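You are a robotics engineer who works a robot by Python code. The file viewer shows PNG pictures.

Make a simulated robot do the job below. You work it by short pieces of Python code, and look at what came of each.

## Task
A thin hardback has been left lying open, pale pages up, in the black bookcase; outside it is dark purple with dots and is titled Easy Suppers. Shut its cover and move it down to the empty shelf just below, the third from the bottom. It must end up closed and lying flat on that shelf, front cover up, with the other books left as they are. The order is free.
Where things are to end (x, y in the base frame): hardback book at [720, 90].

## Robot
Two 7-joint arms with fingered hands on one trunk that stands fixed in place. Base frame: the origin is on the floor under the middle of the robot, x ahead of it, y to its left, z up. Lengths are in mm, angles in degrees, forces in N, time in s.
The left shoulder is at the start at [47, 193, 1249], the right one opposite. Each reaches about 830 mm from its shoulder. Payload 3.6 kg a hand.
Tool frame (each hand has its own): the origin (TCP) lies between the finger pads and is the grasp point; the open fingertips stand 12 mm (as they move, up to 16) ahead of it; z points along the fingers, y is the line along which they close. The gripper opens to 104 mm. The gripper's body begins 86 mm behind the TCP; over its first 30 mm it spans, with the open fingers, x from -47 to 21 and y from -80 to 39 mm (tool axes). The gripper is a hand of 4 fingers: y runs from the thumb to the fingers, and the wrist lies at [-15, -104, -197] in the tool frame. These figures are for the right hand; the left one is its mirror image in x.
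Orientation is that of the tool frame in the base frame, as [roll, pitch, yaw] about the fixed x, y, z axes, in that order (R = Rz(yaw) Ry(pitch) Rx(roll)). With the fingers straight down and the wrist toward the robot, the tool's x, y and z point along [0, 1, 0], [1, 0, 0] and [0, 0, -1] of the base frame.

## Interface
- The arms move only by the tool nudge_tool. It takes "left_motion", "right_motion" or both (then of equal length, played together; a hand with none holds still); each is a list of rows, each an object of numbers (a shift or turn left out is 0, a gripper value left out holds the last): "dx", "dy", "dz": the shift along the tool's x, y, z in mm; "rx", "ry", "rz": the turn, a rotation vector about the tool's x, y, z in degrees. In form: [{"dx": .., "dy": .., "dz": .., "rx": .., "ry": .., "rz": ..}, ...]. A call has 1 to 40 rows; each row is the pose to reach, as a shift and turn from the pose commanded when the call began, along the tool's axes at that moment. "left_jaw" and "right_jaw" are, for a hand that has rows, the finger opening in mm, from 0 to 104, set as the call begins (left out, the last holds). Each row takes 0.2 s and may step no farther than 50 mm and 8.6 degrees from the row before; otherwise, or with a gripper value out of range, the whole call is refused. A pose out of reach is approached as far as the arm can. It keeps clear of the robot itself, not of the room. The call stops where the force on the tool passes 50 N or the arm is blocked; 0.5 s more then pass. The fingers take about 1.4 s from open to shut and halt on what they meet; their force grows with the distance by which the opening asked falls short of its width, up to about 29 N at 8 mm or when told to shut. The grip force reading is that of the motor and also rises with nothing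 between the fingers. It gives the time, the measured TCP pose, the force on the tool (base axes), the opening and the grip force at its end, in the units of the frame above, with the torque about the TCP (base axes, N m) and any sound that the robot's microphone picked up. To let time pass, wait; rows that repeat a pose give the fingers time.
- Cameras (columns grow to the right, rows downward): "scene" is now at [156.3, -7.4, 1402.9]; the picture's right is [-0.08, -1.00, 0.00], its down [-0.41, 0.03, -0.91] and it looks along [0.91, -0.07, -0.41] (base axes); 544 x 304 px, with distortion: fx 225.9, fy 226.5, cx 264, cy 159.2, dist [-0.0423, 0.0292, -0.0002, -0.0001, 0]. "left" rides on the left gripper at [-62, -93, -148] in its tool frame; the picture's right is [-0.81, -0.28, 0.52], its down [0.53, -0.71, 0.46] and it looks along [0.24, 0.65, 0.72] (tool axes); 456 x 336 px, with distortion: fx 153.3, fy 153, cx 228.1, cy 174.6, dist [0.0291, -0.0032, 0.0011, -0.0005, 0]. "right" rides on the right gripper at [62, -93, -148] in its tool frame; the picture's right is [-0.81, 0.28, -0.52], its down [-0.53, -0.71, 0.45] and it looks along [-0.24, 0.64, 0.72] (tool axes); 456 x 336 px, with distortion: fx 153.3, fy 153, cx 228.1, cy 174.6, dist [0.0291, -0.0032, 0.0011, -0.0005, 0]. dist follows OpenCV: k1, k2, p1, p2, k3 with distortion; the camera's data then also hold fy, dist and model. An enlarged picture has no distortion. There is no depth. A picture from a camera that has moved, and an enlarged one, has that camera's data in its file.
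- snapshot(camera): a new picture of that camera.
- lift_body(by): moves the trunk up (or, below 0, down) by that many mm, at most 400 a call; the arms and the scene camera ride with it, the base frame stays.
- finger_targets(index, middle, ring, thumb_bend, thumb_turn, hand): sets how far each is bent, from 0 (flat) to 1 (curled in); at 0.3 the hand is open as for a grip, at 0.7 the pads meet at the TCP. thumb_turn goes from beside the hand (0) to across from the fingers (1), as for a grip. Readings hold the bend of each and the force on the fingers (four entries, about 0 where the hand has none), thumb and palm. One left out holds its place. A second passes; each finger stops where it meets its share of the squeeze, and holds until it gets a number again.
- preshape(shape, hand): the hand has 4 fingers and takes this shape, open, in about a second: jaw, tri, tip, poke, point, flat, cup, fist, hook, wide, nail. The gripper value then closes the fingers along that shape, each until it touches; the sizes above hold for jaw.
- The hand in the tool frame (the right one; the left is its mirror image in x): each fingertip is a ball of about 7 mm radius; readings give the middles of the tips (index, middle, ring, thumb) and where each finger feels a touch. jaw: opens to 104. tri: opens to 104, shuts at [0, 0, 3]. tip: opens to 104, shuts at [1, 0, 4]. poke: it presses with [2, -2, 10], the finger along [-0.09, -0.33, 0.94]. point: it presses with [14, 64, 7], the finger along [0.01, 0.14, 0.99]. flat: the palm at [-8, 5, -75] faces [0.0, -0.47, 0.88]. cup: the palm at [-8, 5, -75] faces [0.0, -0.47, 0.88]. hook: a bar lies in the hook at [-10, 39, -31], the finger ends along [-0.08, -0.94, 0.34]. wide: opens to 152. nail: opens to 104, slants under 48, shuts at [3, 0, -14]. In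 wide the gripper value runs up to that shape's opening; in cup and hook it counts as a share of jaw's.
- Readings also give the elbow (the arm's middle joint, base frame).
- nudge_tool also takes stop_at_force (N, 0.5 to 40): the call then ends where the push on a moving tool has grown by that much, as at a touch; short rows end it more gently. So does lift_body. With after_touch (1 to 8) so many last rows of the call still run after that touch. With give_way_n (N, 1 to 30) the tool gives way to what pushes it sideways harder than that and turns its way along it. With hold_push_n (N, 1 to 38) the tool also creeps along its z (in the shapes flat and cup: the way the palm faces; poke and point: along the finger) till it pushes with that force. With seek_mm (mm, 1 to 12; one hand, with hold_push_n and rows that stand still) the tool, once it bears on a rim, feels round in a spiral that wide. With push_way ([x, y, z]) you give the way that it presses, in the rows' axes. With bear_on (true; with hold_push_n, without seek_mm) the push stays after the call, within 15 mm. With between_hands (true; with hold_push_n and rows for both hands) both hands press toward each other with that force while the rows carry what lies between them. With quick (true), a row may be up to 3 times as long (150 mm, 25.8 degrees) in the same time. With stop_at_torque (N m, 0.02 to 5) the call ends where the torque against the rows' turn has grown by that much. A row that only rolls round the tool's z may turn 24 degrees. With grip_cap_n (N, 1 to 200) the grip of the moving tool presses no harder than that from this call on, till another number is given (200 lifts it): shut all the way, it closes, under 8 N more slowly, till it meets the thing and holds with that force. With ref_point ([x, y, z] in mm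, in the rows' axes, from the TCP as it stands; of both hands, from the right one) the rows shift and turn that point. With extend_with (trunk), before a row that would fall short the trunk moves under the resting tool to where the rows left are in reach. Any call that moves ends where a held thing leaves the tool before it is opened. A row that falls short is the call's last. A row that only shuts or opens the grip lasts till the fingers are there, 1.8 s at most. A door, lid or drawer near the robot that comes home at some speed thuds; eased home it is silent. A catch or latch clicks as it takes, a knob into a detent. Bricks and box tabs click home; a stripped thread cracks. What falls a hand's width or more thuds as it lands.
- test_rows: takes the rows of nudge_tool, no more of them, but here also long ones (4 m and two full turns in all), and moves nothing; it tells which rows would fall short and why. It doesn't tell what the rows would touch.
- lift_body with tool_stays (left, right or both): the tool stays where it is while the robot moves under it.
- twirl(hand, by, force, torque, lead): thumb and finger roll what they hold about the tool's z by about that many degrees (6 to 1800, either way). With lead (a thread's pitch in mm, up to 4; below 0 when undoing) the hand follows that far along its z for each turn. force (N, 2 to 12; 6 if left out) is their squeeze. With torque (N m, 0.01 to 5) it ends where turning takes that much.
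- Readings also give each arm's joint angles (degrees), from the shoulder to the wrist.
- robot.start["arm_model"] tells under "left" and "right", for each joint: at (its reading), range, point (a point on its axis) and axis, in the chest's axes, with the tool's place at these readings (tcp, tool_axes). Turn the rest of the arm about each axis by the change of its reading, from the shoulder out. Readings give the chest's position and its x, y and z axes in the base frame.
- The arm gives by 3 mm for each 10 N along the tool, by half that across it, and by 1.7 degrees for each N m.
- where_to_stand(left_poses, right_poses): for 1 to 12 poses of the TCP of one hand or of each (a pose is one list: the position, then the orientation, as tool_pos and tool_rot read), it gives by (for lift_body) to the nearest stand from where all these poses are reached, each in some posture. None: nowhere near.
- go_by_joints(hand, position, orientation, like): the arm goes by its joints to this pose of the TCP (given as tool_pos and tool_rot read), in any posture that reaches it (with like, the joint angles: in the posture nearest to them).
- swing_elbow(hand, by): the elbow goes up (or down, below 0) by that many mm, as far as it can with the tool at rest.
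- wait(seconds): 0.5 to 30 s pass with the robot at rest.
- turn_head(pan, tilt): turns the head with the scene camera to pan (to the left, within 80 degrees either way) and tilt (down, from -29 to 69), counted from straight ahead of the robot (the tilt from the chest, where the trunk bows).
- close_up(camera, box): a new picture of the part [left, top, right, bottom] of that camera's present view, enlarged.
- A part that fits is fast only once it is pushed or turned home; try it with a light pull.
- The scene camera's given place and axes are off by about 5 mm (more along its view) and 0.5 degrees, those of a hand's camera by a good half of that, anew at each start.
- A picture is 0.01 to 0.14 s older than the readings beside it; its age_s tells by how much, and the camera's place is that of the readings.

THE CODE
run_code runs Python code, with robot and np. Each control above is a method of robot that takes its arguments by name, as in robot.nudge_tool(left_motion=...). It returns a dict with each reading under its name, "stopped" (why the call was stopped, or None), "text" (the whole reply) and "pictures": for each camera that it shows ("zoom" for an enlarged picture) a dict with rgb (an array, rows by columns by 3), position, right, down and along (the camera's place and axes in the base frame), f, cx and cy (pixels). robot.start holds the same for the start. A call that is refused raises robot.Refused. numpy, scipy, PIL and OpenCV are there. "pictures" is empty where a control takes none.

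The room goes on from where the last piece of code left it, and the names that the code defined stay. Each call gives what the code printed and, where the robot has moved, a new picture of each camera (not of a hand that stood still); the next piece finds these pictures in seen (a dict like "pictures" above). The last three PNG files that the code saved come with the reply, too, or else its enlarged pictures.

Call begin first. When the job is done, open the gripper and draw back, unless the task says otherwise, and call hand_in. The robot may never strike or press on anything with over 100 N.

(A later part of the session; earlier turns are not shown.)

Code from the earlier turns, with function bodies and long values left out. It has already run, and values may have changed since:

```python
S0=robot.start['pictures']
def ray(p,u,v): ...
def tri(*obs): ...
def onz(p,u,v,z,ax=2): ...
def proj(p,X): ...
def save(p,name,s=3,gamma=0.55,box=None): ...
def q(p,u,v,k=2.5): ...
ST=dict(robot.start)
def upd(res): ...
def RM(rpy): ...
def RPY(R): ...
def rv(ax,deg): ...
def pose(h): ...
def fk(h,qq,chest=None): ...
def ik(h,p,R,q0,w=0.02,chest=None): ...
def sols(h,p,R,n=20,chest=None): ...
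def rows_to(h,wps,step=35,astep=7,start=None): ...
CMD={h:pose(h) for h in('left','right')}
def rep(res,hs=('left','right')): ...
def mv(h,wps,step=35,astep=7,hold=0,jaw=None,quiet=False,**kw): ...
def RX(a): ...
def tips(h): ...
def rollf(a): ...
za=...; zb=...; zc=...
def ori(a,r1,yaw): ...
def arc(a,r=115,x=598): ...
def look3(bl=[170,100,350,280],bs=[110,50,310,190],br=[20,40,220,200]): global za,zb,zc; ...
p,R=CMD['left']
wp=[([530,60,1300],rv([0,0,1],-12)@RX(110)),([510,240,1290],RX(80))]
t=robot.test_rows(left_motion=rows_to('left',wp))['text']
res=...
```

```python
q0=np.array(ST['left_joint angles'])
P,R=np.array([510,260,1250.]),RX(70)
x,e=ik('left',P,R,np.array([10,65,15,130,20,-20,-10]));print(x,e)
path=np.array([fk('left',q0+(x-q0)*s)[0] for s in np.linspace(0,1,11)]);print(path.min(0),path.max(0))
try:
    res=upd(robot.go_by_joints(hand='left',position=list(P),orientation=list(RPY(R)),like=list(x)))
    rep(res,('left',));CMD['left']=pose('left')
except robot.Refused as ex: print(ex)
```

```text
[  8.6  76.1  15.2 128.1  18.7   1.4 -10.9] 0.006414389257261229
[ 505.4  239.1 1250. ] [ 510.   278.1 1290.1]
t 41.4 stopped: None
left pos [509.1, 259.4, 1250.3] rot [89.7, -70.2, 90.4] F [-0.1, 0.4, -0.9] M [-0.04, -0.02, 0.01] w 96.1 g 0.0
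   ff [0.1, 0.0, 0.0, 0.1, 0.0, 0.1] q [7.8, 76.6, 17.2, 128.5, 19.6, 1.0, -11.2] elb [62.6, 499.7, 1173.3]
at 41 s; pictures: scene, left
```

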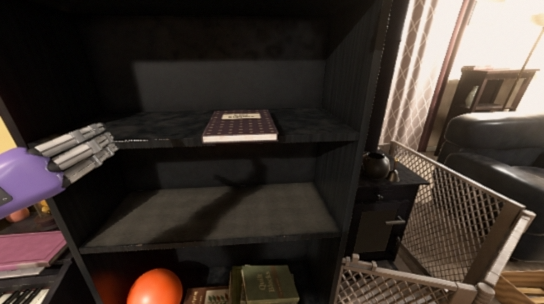

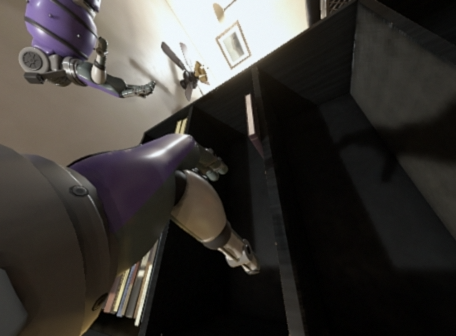

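```python
def Y(a,pitch=0,roll=0): return rv([0,0,1],a)@rv([0,1,0],-pitch)@RX(roll)
def test(h,wps):
    rows=rows_to(h,wps,step=400,astep=40)
    t=robot.test_rows(**{h+'_motion':rows})['text'];return len(rows),t
pre=[([550,200,1248],RX(20)),([550,10,1248],RX(0)),([603,10,1248],None),([555,10,1248],None),([597,10,1265],None)]
for yaw,P in [(-50,[470,100]),(-65,[480,120]),(-30,[450,60]),(0,[450,10])]:
    wps=pre+[(P+[1265],Y(yaw,5)),(P+[1130],None),(P+[1000],None),([597,90,990],Y(0,5)),([597,90,970],Y(0,0)),([540,90,970],None)]
    print(yaw,test('left',wps))
```

```text
-50 (14, 'every row is in reach\nleft fingertips at the last pose, as now bent (base frame): [[542.0, 84.0, 1029.0], [544.0, 101.0, 1029.0], [541.0, 118.0, 1029.0], [542.0, 89.0, 910.0]]')
-65 (14, 'every row is in reach\nleft fingertips at the last pose, as now bent (base frame): [[542.0, 84.0, 1029.0], [544.0, 101.0, 1029.0], [541.0, 118.0, 1029.0], [542.0, 89.0, 910.0]]')
-30 (12, 'every row is in reach\nleft fingertips at the last pose, as now bent (base frame): [[542.0, 84.0, 1029.0], [544.0, 101.0, 1029.0], [541.0, 118.0, 1029.0], [542.0, 89.0, 910.0]]')
0 (12, 'every row is in reach\nleft fingertips at the last pose, as now bent (base frame): [[542.0, 84.0, 1029.0], [544.0, 101.0, 1029.0], [541.0, 118.0, 1029.0], [542.0, 89.0, 910.0]]')
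at 44 s; pictures: scene
```

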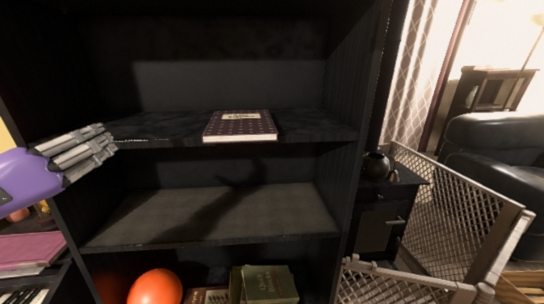

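```python
res=mv('left',[([545,200,1248],RX(20)),([550,8,1248],RX(0))],step=25,astep=6,jaw=60,hold=1)
print(tips('left'),res['left_fingertips'])
look3(bl=[170,100,350,280],bs=[160,70,320,200],br=[70,70,230,210])
```

```text
t 51.1 stopped: None
left pos [550.0, 10.9, 1248.9] rot [90.1, 0.3, 90.1] F [-1.1, 0.4, -0.1] M [0.05, 0.0, -0.03] w 59.7 g 0.1
   ff [0.2, 0.0, 0.0, 0.1, 0.0, 0.0] q [50.3, 10.7, -44.9, 117.5, -73.4, -48.6, 69.7] elb [220.4, 231.3, 985.7]
[[ 553.5    5.2 1285.7]
 [ 553.6   22.  1286.1]
 [ 551.3   39.5 1286.6]
 [ 552.6   11.1 1211.4]] [[-5.9, 36.8, 3.4], [10.9, 37.3, 3.6], [28.4, 37.9, 1.3], [0.4, -37.5, 2.7]]
at 51 s; pictures: scene, left, a.png, b.png, c.png
```

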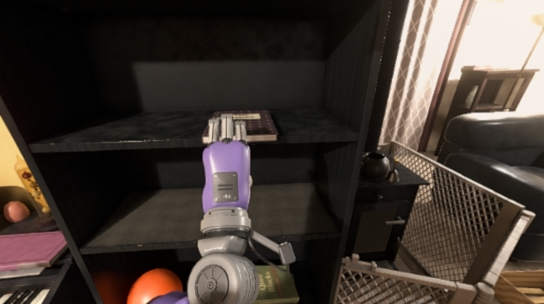

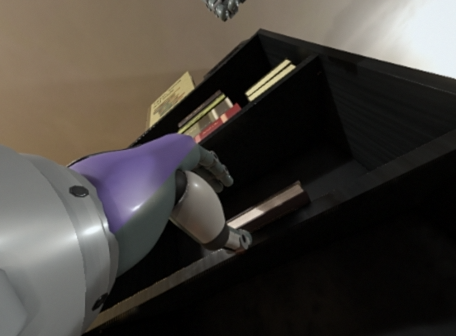

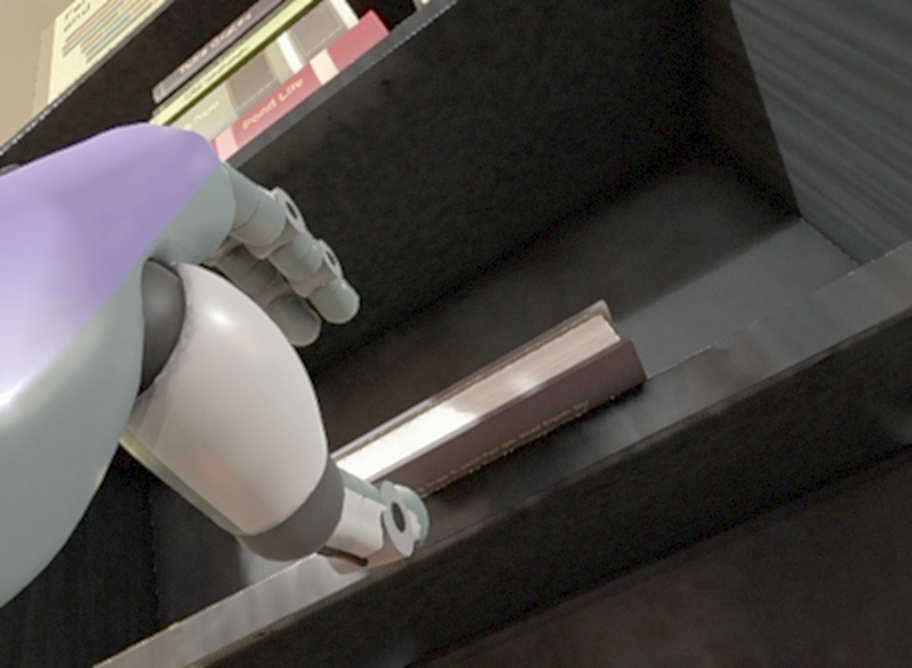

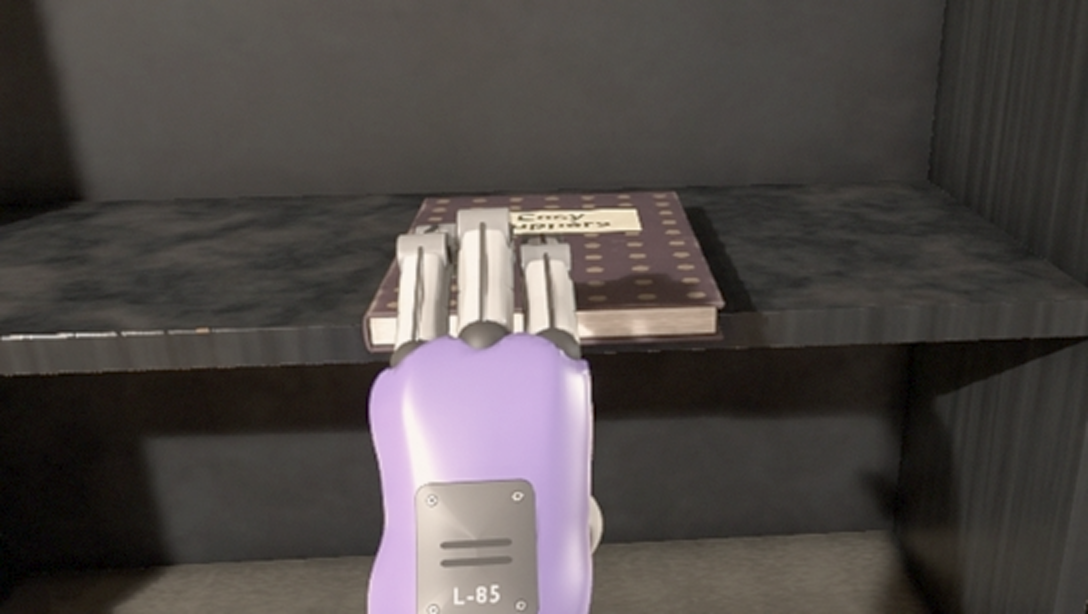

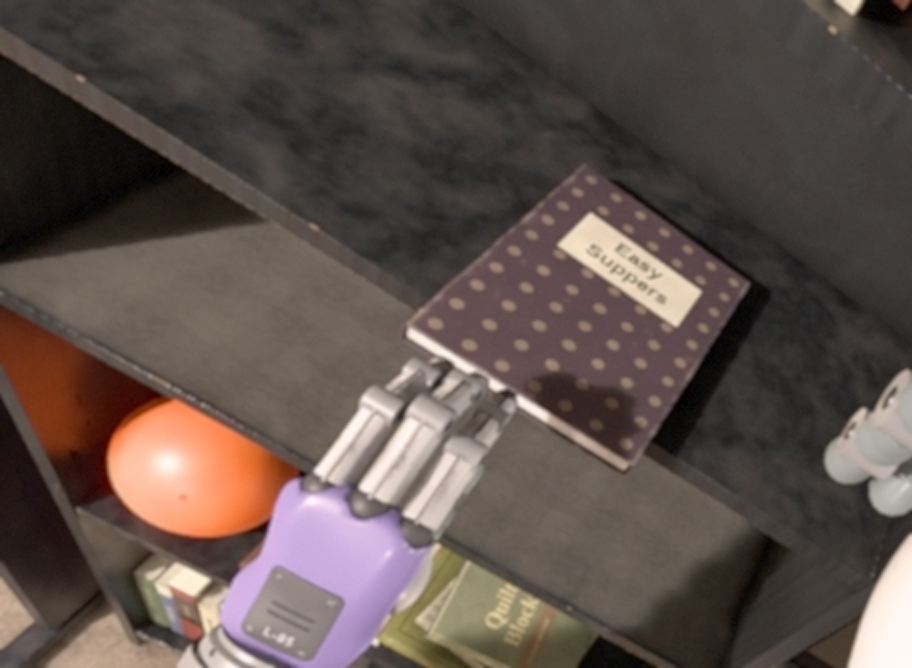

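```python
print(tri(q(za,603,300,2),q(zb,724,302,2),q(zc,631,462,2)))
for uv in [(603,300),(630,338),(646,378)]: print(onz(*q(za,*uv,2),-68,1))
print('thumb',proj(za,tips('left')[3])*2,'index',proj(za,tips('left')[0])*2)
res=mv('left',[([590,8,1248],None)],step=10,jaw=40,stop_at_force=3)
res=mv('left',[([620,8,1248],None)],step=2,stop_at_force=2)
print(tips('left'))
look3(bl=[170,100,350,280],bs=[160,70,320,200],br=[70,70,230,210])
```

```text
(array([ 590.6,  -68. , 1254.2]), array([5.3, 3.6, 6.2]))
[ 545.5  -68.  1229.1]
[ 549.3  -68.  1218.4]
[ 580.4  -68.  1218.6]
thumb [382.9 503.7] index [331.8 298.5]
t 53.1 stopped: None
left pos [591.5, 8.4, 1248.2] rot [90.1, 0.1, 90.0] F [0.5, 1.1, 0.7] M [0.02, 0.04, 0.03] w 39.7 g 0.0
   ff [0.1, 0.0, 0.1, 0.1, 0.0, 0.1] q [56.5, 11.2, -45.3, 109.0, -73.1, -48.2, 76.2] elb [248.8, 234.6, 1006.2]
t 56.1 stopped: stopped in row 13 (left hand): the force on the tool changed by as much as was asked; the commanded pose now lies on the row's line, as far along as the tool got
left pos [612.0, 9.4, 1249.0] rot [90.2, 0.2, 90.0] F [0.0, -0.4, 0.4] M [-0.01, -0.01, 0.02] w 39.6 g 0.0
   ff [0.1, 0.0, 0.1, 0.0, 0.1, 0.0] q [59.0, 10.8, -45.2, 104.2, -73.8, -47.3, 79.7] elb [257.8, 229.5, 1016.4]
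[[ 616.3    3.5 1276.8]
 [ 615.4   20.4 1276.1]
 [ 612.8   37.3 1276.7]
 [ 615.     9.2 1221.3]]
at 56 s; pictures: scene, left, a.png, b.png, c.png
```

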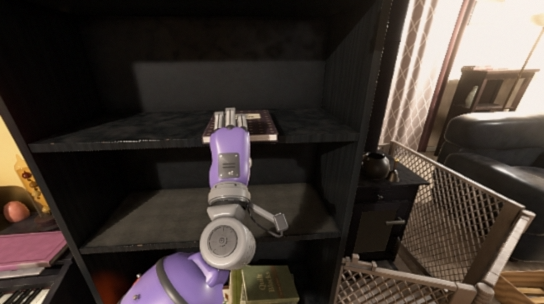

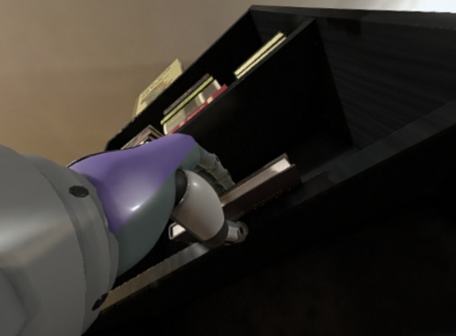

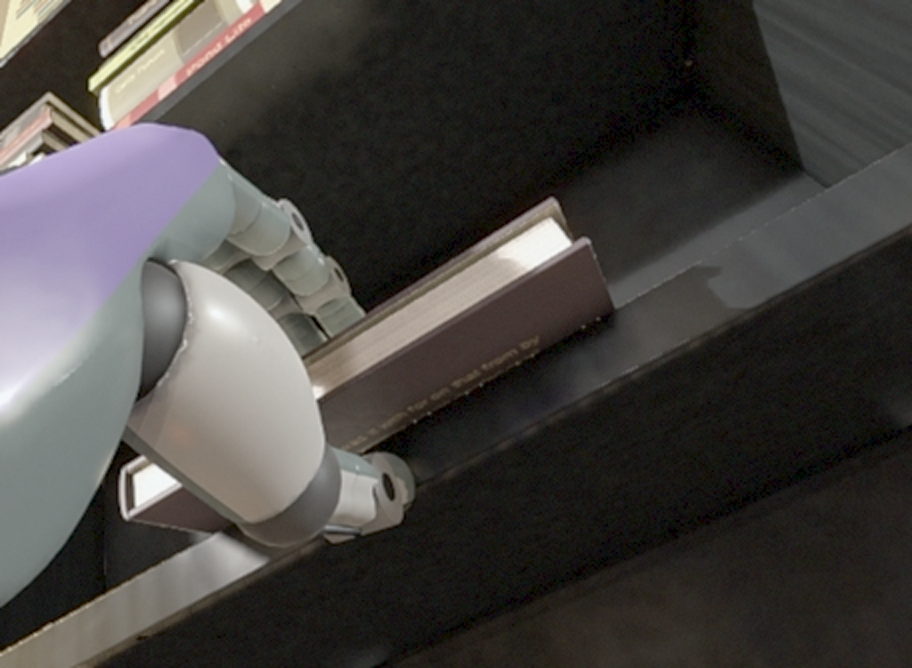

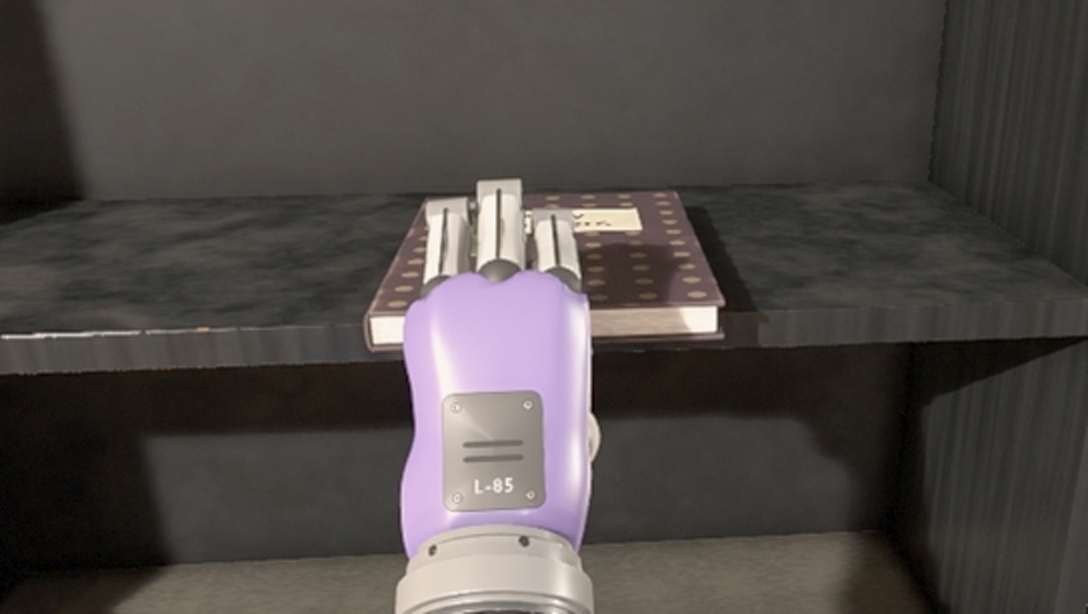

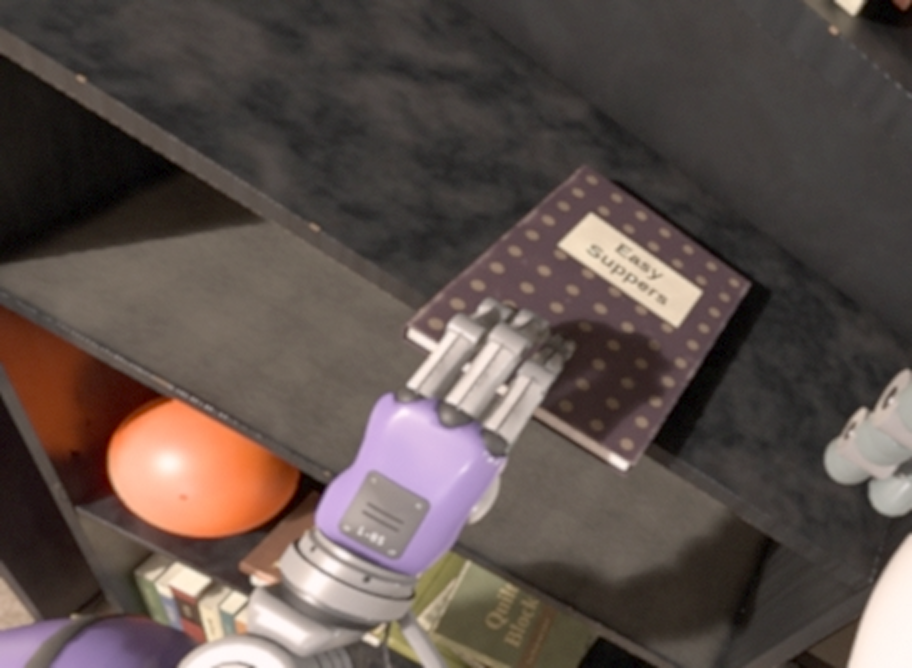

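```python
res=mv('left',[([606,8,1248.5],None)],step=3,hold=1)
res=mv('left',[([606,8,1248.5],None)],jaw=0,hold=5,grip_cap_n=10)
print(tips('left'),res['left_fingertips'])
look3(bl=[170,100,350,280],bs=[160,70,320,200],br=[70,70,230,210])
```

```text
t 57.0 stopped: None
left pos [604.5, 6.3, 1248.4] rot [90.1, 0.1, 89.7] F [1.4, 0.7, -0.5] M [0.01, 0.02, 0.0] w 39.6 g 0.0
   ff [0.1, 0.1, 0.1, 0.1, 0.0, 0.0] q [58.2, 10.8, -45.5, 105.4, -73.9, -47.8, 78.8] elb [258.1, 230.5, 1011.7]
t 59.4 stopped: None
left pos [604.4, 6.9, 1249.5] rot [90.0, 0.1, 90.0] F [-0.3, -0.7, 1.5] M [0.08, -0.03, -0.01] w 8.3 g 9.8
   ff [7.6, 2.7, 2.7, 0.0, 9.8, 0.0] q [58.3, 10.8, -45.5, 105.4, -73.9, -47.7, 78.8] elb [255.8, 231.6, 1014.1]
  >> left_touch: [[-6.5, 4.0, 5.3], [11.5, 3.7, 4.4], [27.9, 3.8, 0.3], [0.3, -13.7, 3.1]]
[[ 608.8    1.2 1258.4]
 [ 608.5   17.4 1260.1]
 [ 604.    34.9 1259.1]
 [ 607.6    6.7 1231.1]] [[-5.7, 8.9, 4.4], [10.5, 10.6, 4.1], [28.0, 9.6, -0.4], [-0.2, -18.4, 3.2]]
at 59 s; pictures: scene, left, a.png, b.png, c.png
```

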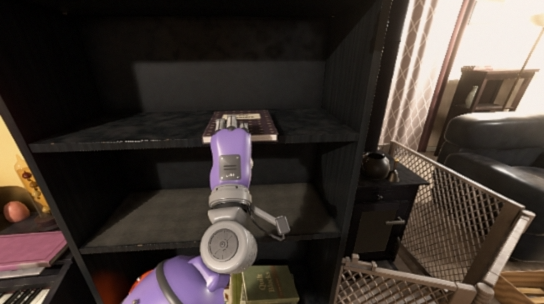

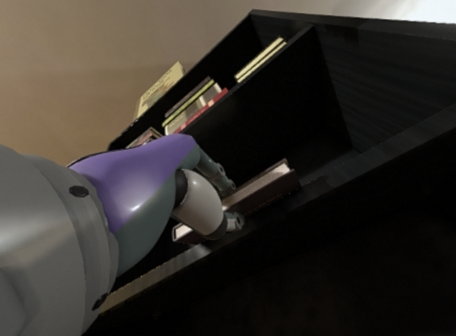

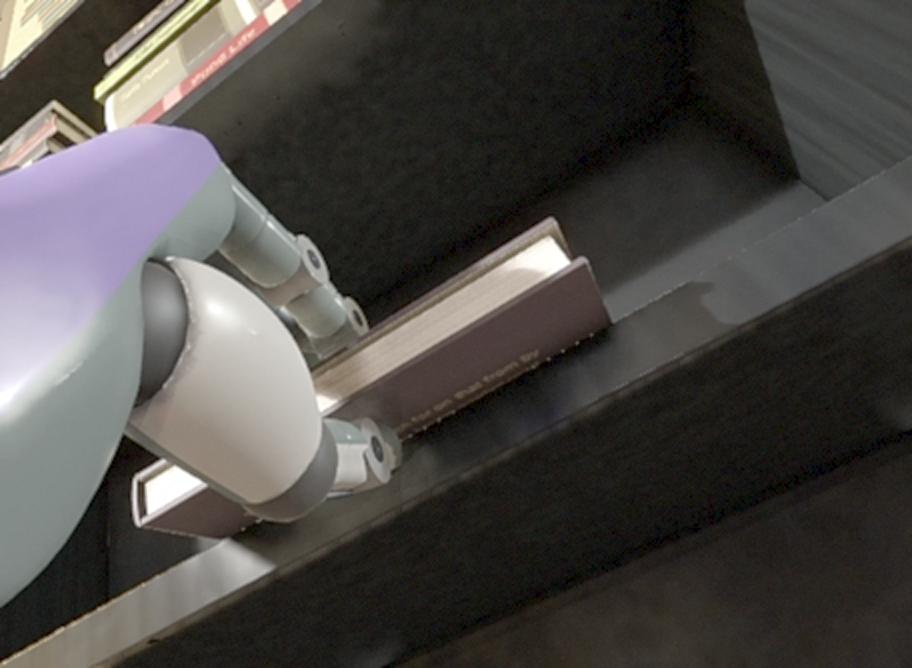

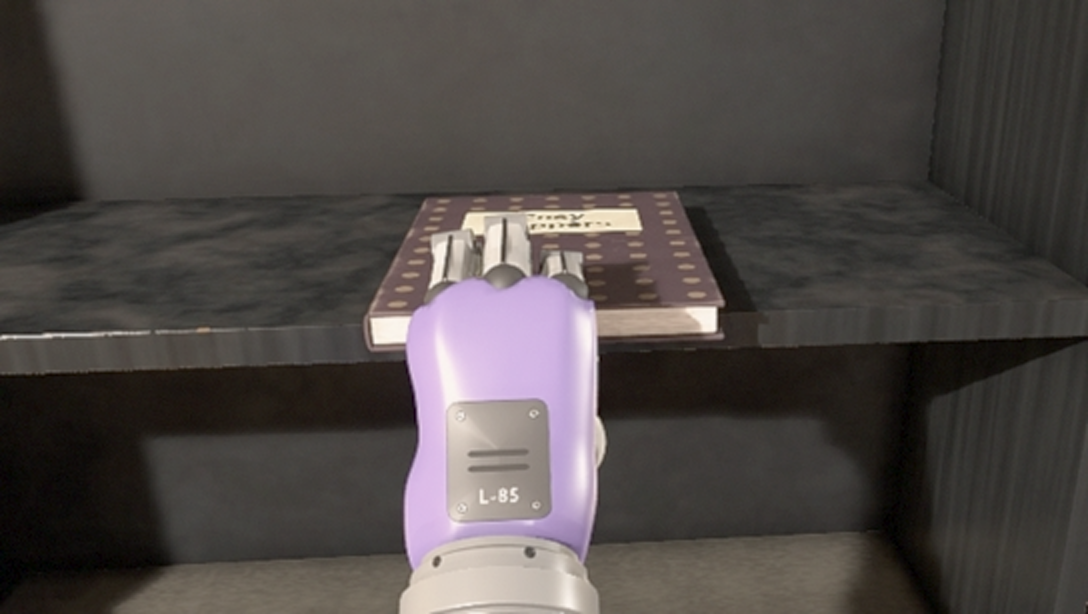

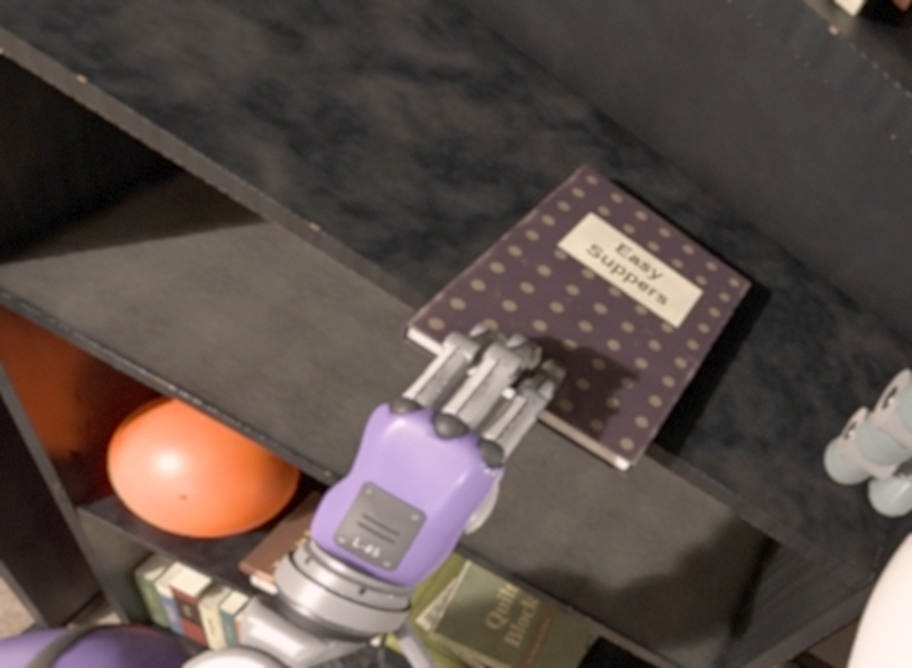

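```python
res=mv('left',[([568,8,1249],None)],step=4,hold=2,stop_at_force=10)
print(tips('left'),res['left_fingertips'])
look3(bl=[170,100,350,280],bs=[160,70,320,200],br=[70,70,230,210])
```

```text
t 62.0 stopped: None
left pos [568.4, 7.1, 1247.4] rot [90.1, 0.1, 90.0] F [1.3, -0.7, 2.4] M [0.03, -0.05, -0.05] w 8.2 g 10.4
   ff [7.2, 2.6, 2.4, 0.1, 9.7, 0.0] q [54.2, 11.7, -46.2, 113.5, -72.8, -49.7, 73.1] elb [235.3, 237.4, 1001.0]
  >> left_touch: [[-6.7, 4.4, 5.1], [11.4, 3.4, 4.3], [28.2, 3.8, 0.1], [0.5, -13.2, 3.5]]
[[ 572.8    1.4 1256.3]
 [ 572.5   17.6 1258. ]
 [ 568.4   34.3 1256.2]
 [ 571.6    6.9 1229. ]] [[-5.7, 8.9, 4.4], [10.5, 10.6, 4.1], [27.2, 8.8, 0.0], [-0.2, -18.4, 3.2]]
at 62 s; pictures: scene, left, a.png, b.png, c.png
```

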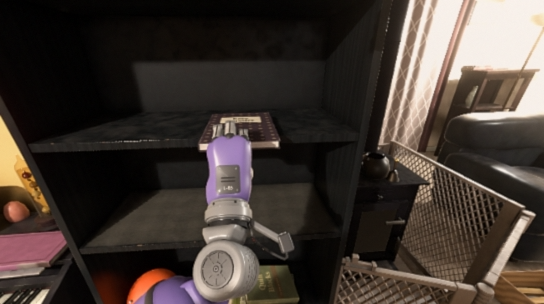

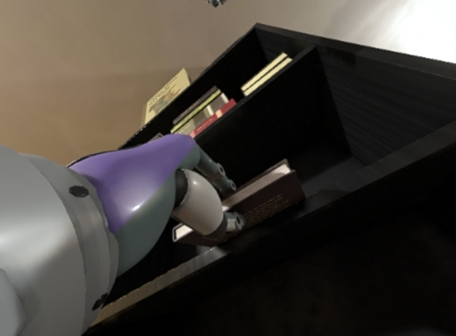

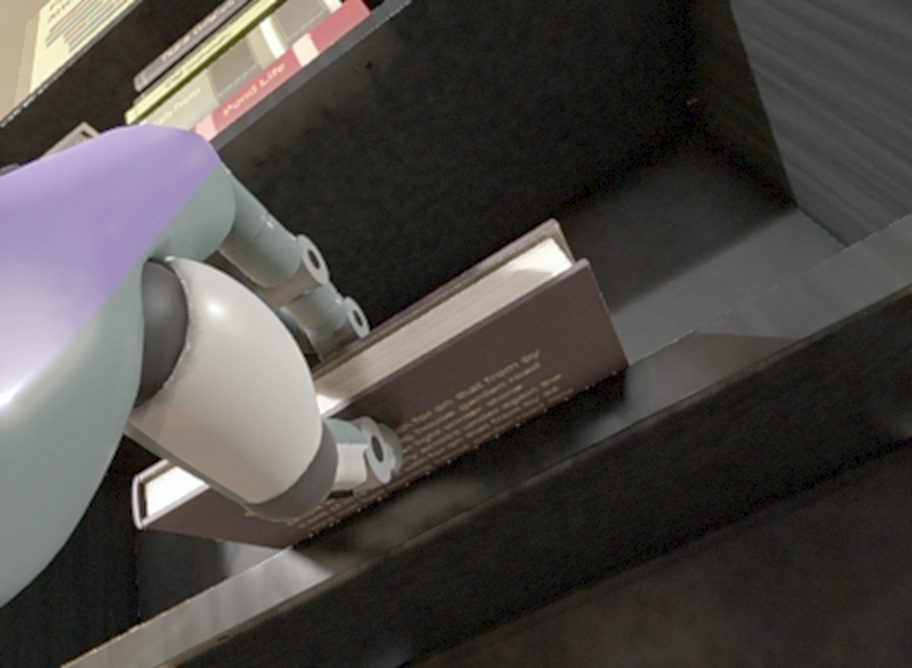

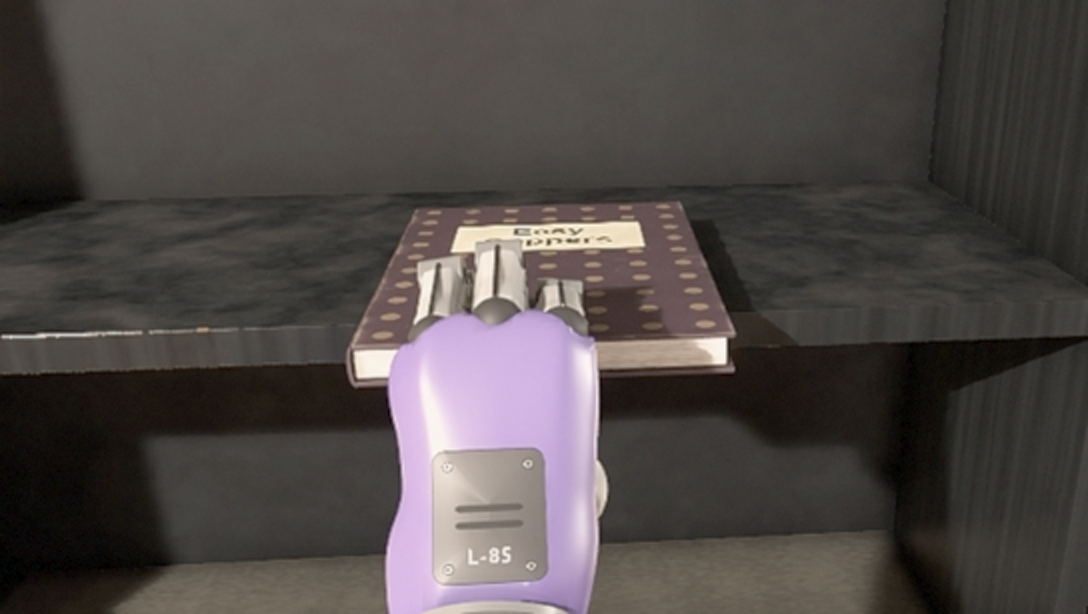

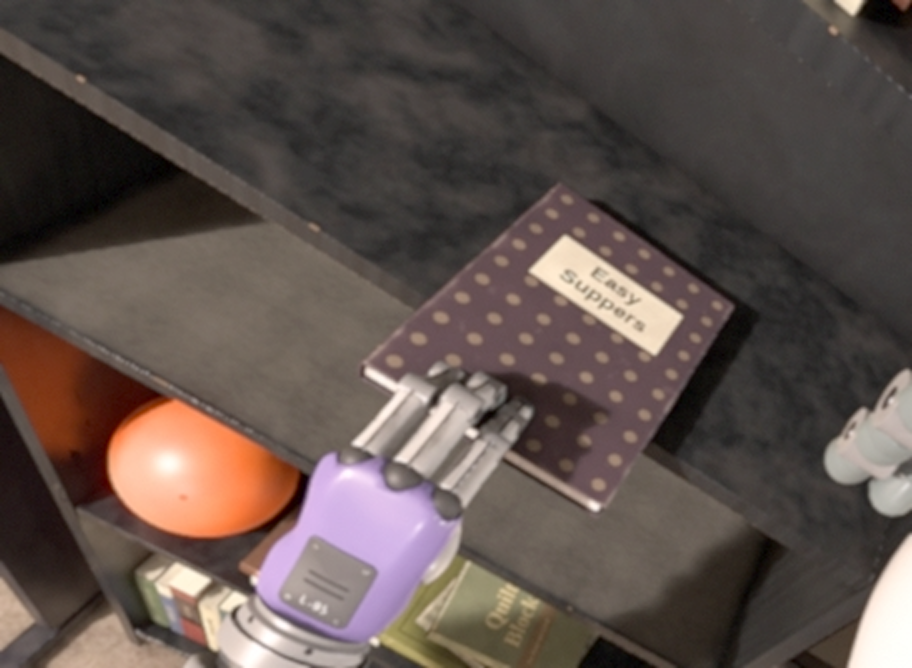

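```python
res=mv('left',[([568,8,1248],None)],jaw=45,hold=4)
res=mv('left',[([580,9,1245],Y(0,8)),([604,9,1245],None)],step=3,astep=2,hold=1,stop_at_force=2.5)
print(tips('left'),res['left_fingertips'])
look3(bl=[170,100,350,280],bs=[160,70,320,200],br=[70,70,230,210])
```

```text
t 64.4 stopped: None
left pos [567.3, 7.6, 1247.8] rot [90.1, 0.2, 90.1] F [0.2, 1.6, 0.3] M [0.02, -0.02, -0.01] w 44.2 g 0.0
   ff [0.1, 0.0, 0.0, 0.0, 0.1, 0.0] q [54.0, 11.7, -46.3, 113.6, -73.0, -49.8, 73.2] elb [238.3, 234.1, 997.5]
t 67.6 stopped: None
left pos [604.6, 7.2, 1245.0] rot [81.9, 0.0, 90.1] F [0.2, 0.2, -0.7] M [-0.02, -0.01, -0.03] w 44.2 g 0.1
   ff [0.0, 0.1, 0.0, 0.0, 0.0, 0.1] q [58.5, 12.0, -47.8, 99.6, -90.5, -48.8, 95.1] elb [254.4, 236.8, 1012.9]
[[ 603.9    0.8 1275.2]
 [ 605.2   17.6 1274.9]
 [ 600.5   35.5 1274.5]
 [ 611.9    7.2 1214.2]] [[-6.4, 30.0, 3.6], [10.4, 29.5, 4.8], [28.3, 29.8, 0.1], [0.0, -31.5, 2.9]]
at 68 s; pictures: scene, left, a.png, b.png, c.png
```

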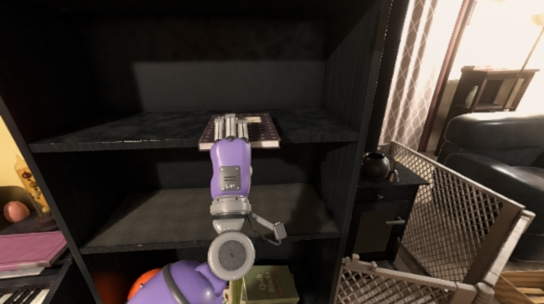

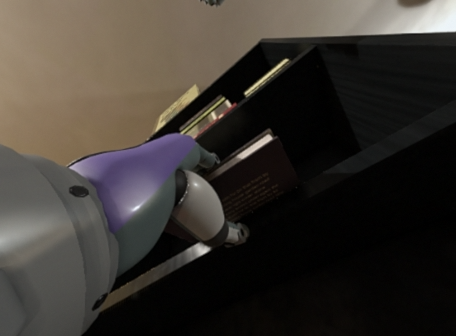

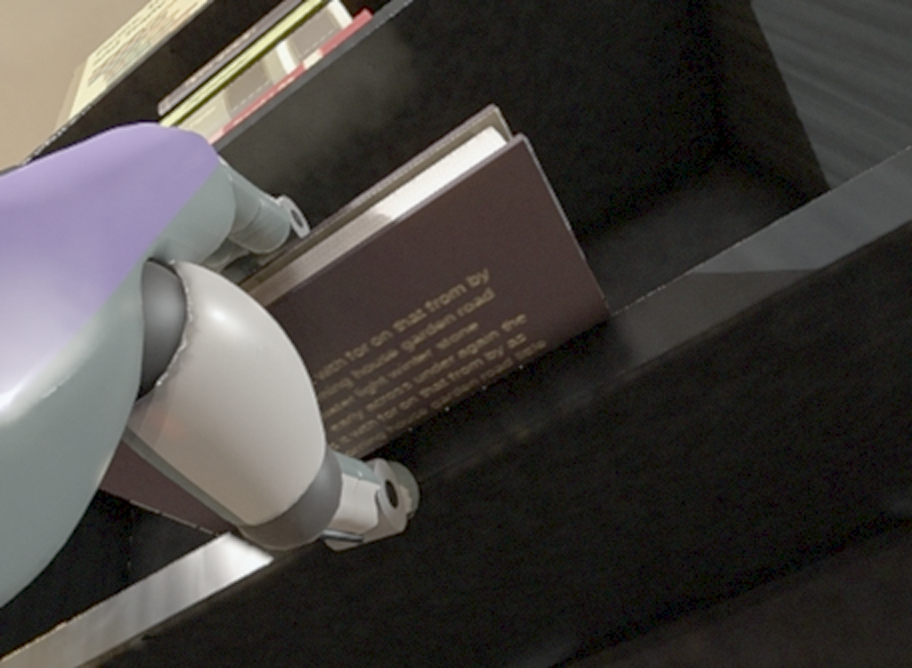

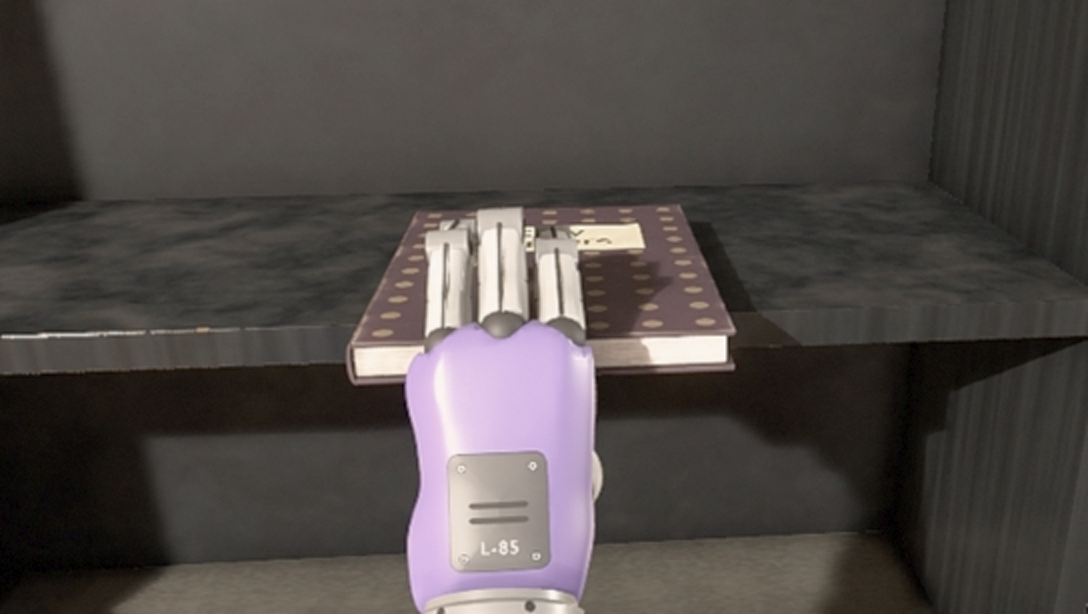

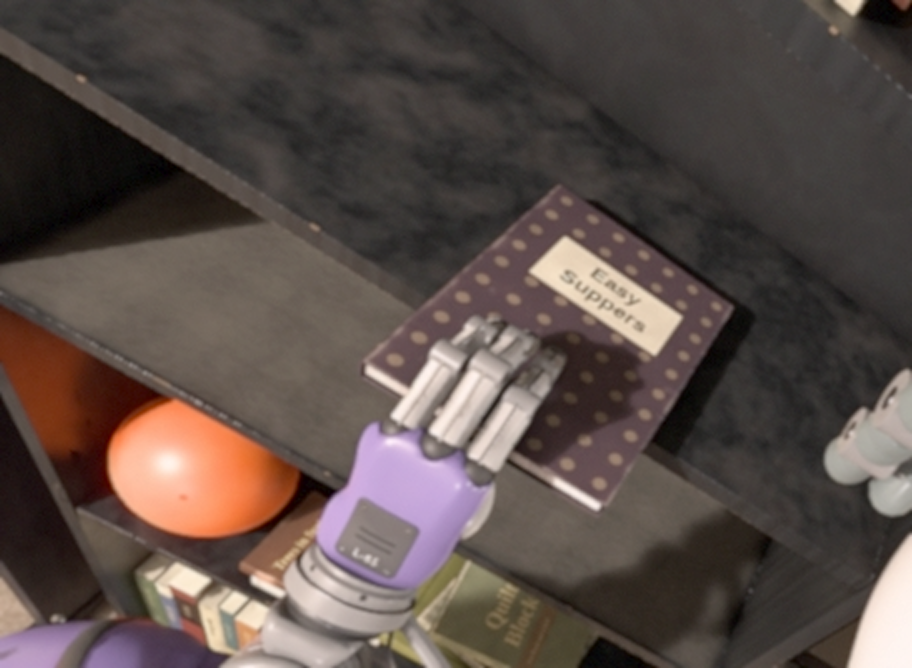

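```python
res=mv('left',[([604,12,1246],None)],step=3,hold=1,quiet=True)
res=mv('left',[([604,12,1246],None)],jaw=0,hold=6,grip_cap_n=200)
print(tips('left'),res['left_fingertips'])
res=mv('left',[([602,12,1264],None)],step=3,hold=4)
print(tips('left'),res['left_fingertips'])
look3(bl=[170,100,350,280],bs=[160,70,320,200],br=[70,70,230,210])
```

```text
t 71.1 stopped: None
left pos [602.7, 11.0, 1245.3] rot [82.0, -0.2, 90.1] F [-0.2, 0.3, 1.7] M [0.13, 0.05, -0.04] w 6.2 g 29.0
   ff [18.3, 7.3, 4.6, 0.1, 28.2, 0.0] q [58.2, 12.5, -47.5, 100.4, -90.0, -48.4, 94.6] elb [253.4, 242.2, 1014.6]
  >> left_touch: [[-5.9, 5.9, 3.5], [11.2, 7.4, 3.1], [26.4, 7.5, 0.6], [0.7, -11.3, 4.1]]
[[ 606.5    5.4 1255.7]
 [ 604.8   21.9 1256.6]
 [ 601.3   38.1 1257.4]
 [ 607.6   10.9 1230.5]] [[-5.6, 9.8, 5.2], [10.9, 10.9, 3.7], [27.1, 12.1, 0.3], [-0.2, -15.3, 2.8]]
t 73.4 stopped: None
left pos [602.0, 10.6, 1263.1] rot [81.9, 0.0, 89.9] F [-0.1, 0.7, -3.3] M [0.04, 0.26, 0.02] w 6.2 g 28.8
   ff [19.2, 7.3, 3.1, 0.0, 33.3, 0.0] q [59.1, 11.7, -46.2, 102.0, -87.1, -47.2, 91.0] elb [258.8, 233.9, 1014.7]
  >> left_touch: [[-6.1, 7.1, 3.5], [10.5, 5.7, 2.9], [26.9, 6.3, -0.8], [-1.0, -10.8, 3.3]]
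[[ 604.9    4.2 1274.3]
 [ 604.1   21.5 1274.4]
 [ 601.    38.4 1273.7]
 [ 606.6    9.3 1249.2]] [[-6.4, 10.7, 4.5], [10.9, 10.9, 3.7], [27.8, 10.6, 0.5], [-1.3, -14.4, 2.6]]
at 73 s; pictures: scene, left, a.png, b.png, c.png
```

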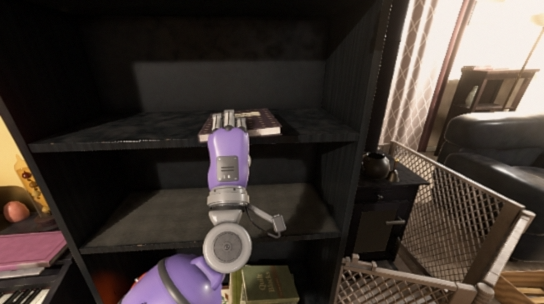

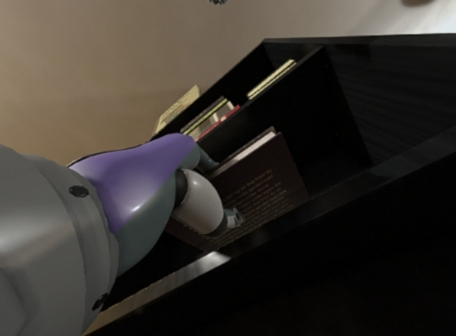

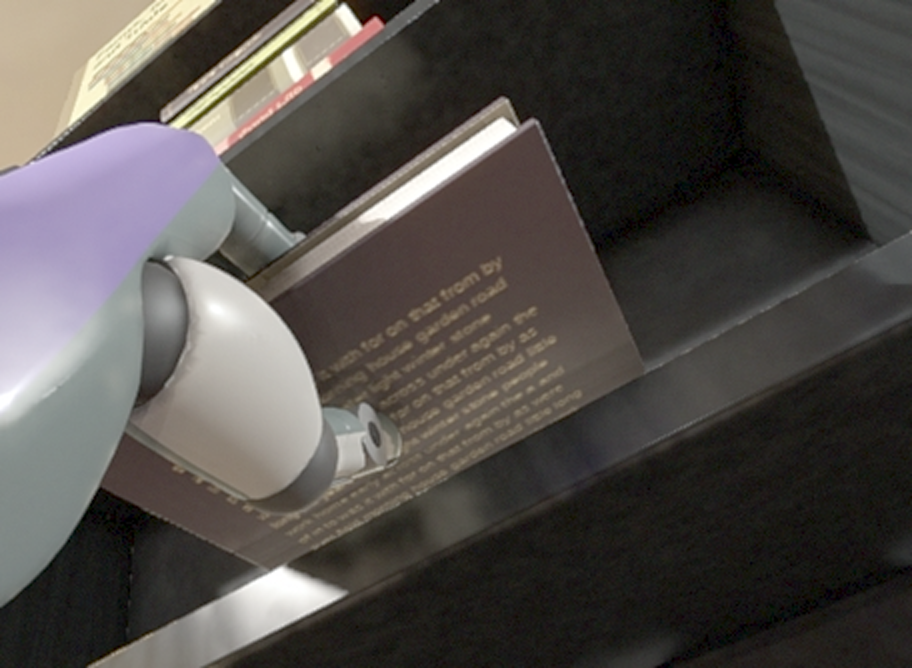

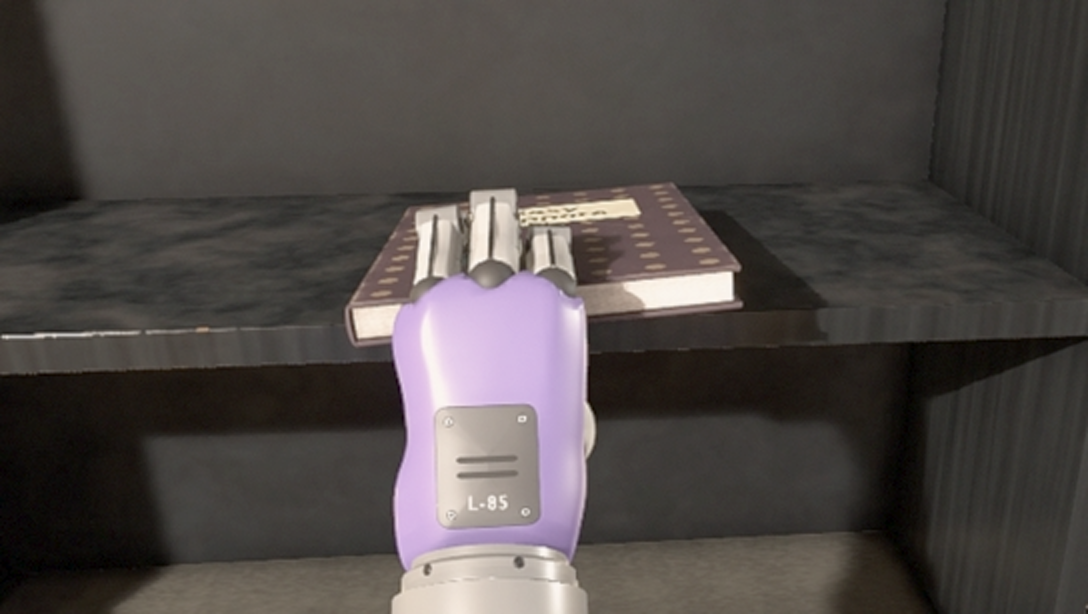

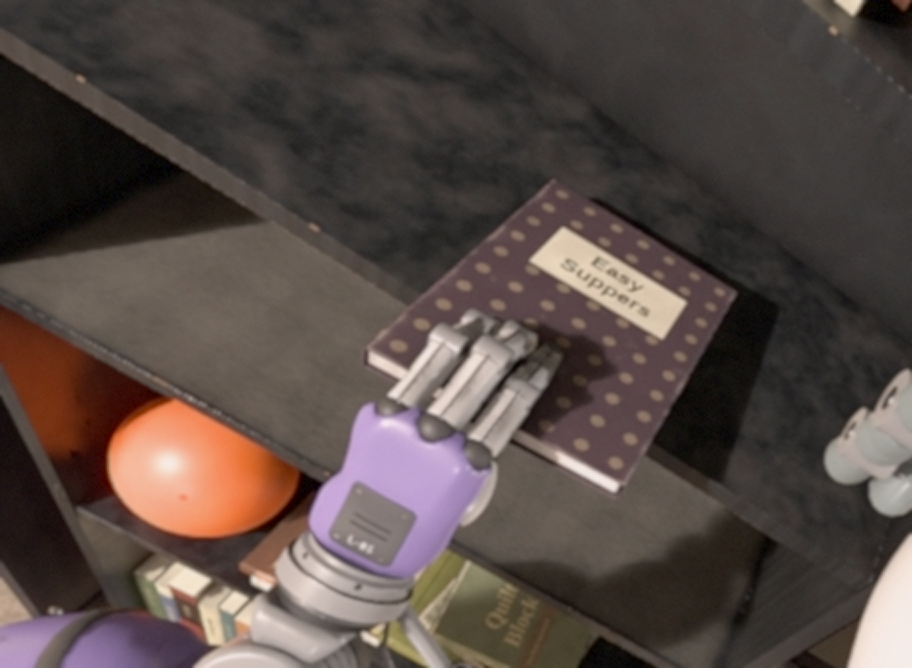

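```python
res=mv('left',[([600,12,1290],None)],step=4,hold=4)
a1=robot.close_up(camera='left',box=[170,100,350,280])['pictures']['zoom']
res=upd(robot.wait(seconds=5));rep(res,('left',))
print(tips('left'),res['left_fingertips'])
look3(bl=[170,100,350,280],bs=[160,70,320,200],br=[70,70,230,210])
save(a1,'d.png',2,.55);save(za,'a.png',2,.55);save(zb,'b.png',2,.7)
```

```text
t 75.7 stopped: None
left pos [598.9, 12.5, 1288.5] rot [81.9, 0.0, 89.9] F [0.0, -0.5, -3.7] M [-0.01, 0.23, 0.02] w 5.5 g 28.9
   ff [18.0, 7.6, 2.8, 0.0, 32.3, 0.0] q [60.9, 11.3, -45.0, 104.4, -81.9, -46.3, 85.4] elb [266.8, 235.7, 1022.9]
  >> left_touch: [[-7.5, 7.0, 4.2], [11.0, 5.4, 3.2], [27.3, 6.3, -1.1], [-1.0, -10.6, 4.1]]
t 80.7 stopped: None
left pos [598.9, 12.5, 1288.4] rot [81.9, 0.0, 89.9] F [-0.8, 0.0, -3.4] M [0.0, 0.16, 0.0] w 5.9 g 29.4
   ff [17.8, 8.3, 3.2, 0.1, 33.0, 0.0] q [60.9, 11.3, -45.0, 104.4, -81.9, -46.3, 85.4] elb [266.8, 235.7, 1022.9]
  >> left_touch: [[-6.5, 6.1, 3.9], [10.2, 5.0, 1.3], [28.1, 5.5, -0.3], [0.3, -10.9, 3.6]]
[[ 602.4    5.3 1299.4]
 [ 600.5   23.2 1299.6]
 [ 597.5   40.7 1299.5]
 [ 604.1   12.2 1273.8]] [[-7.2, 10.4, 5.0], [10.7, 10.9, 3.1], [28.2, 11.2, 0.1], [-0.3, -15.2, 3.1]]
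at 81 s; pictures: scene, left, d.png, a.png, b.png
```

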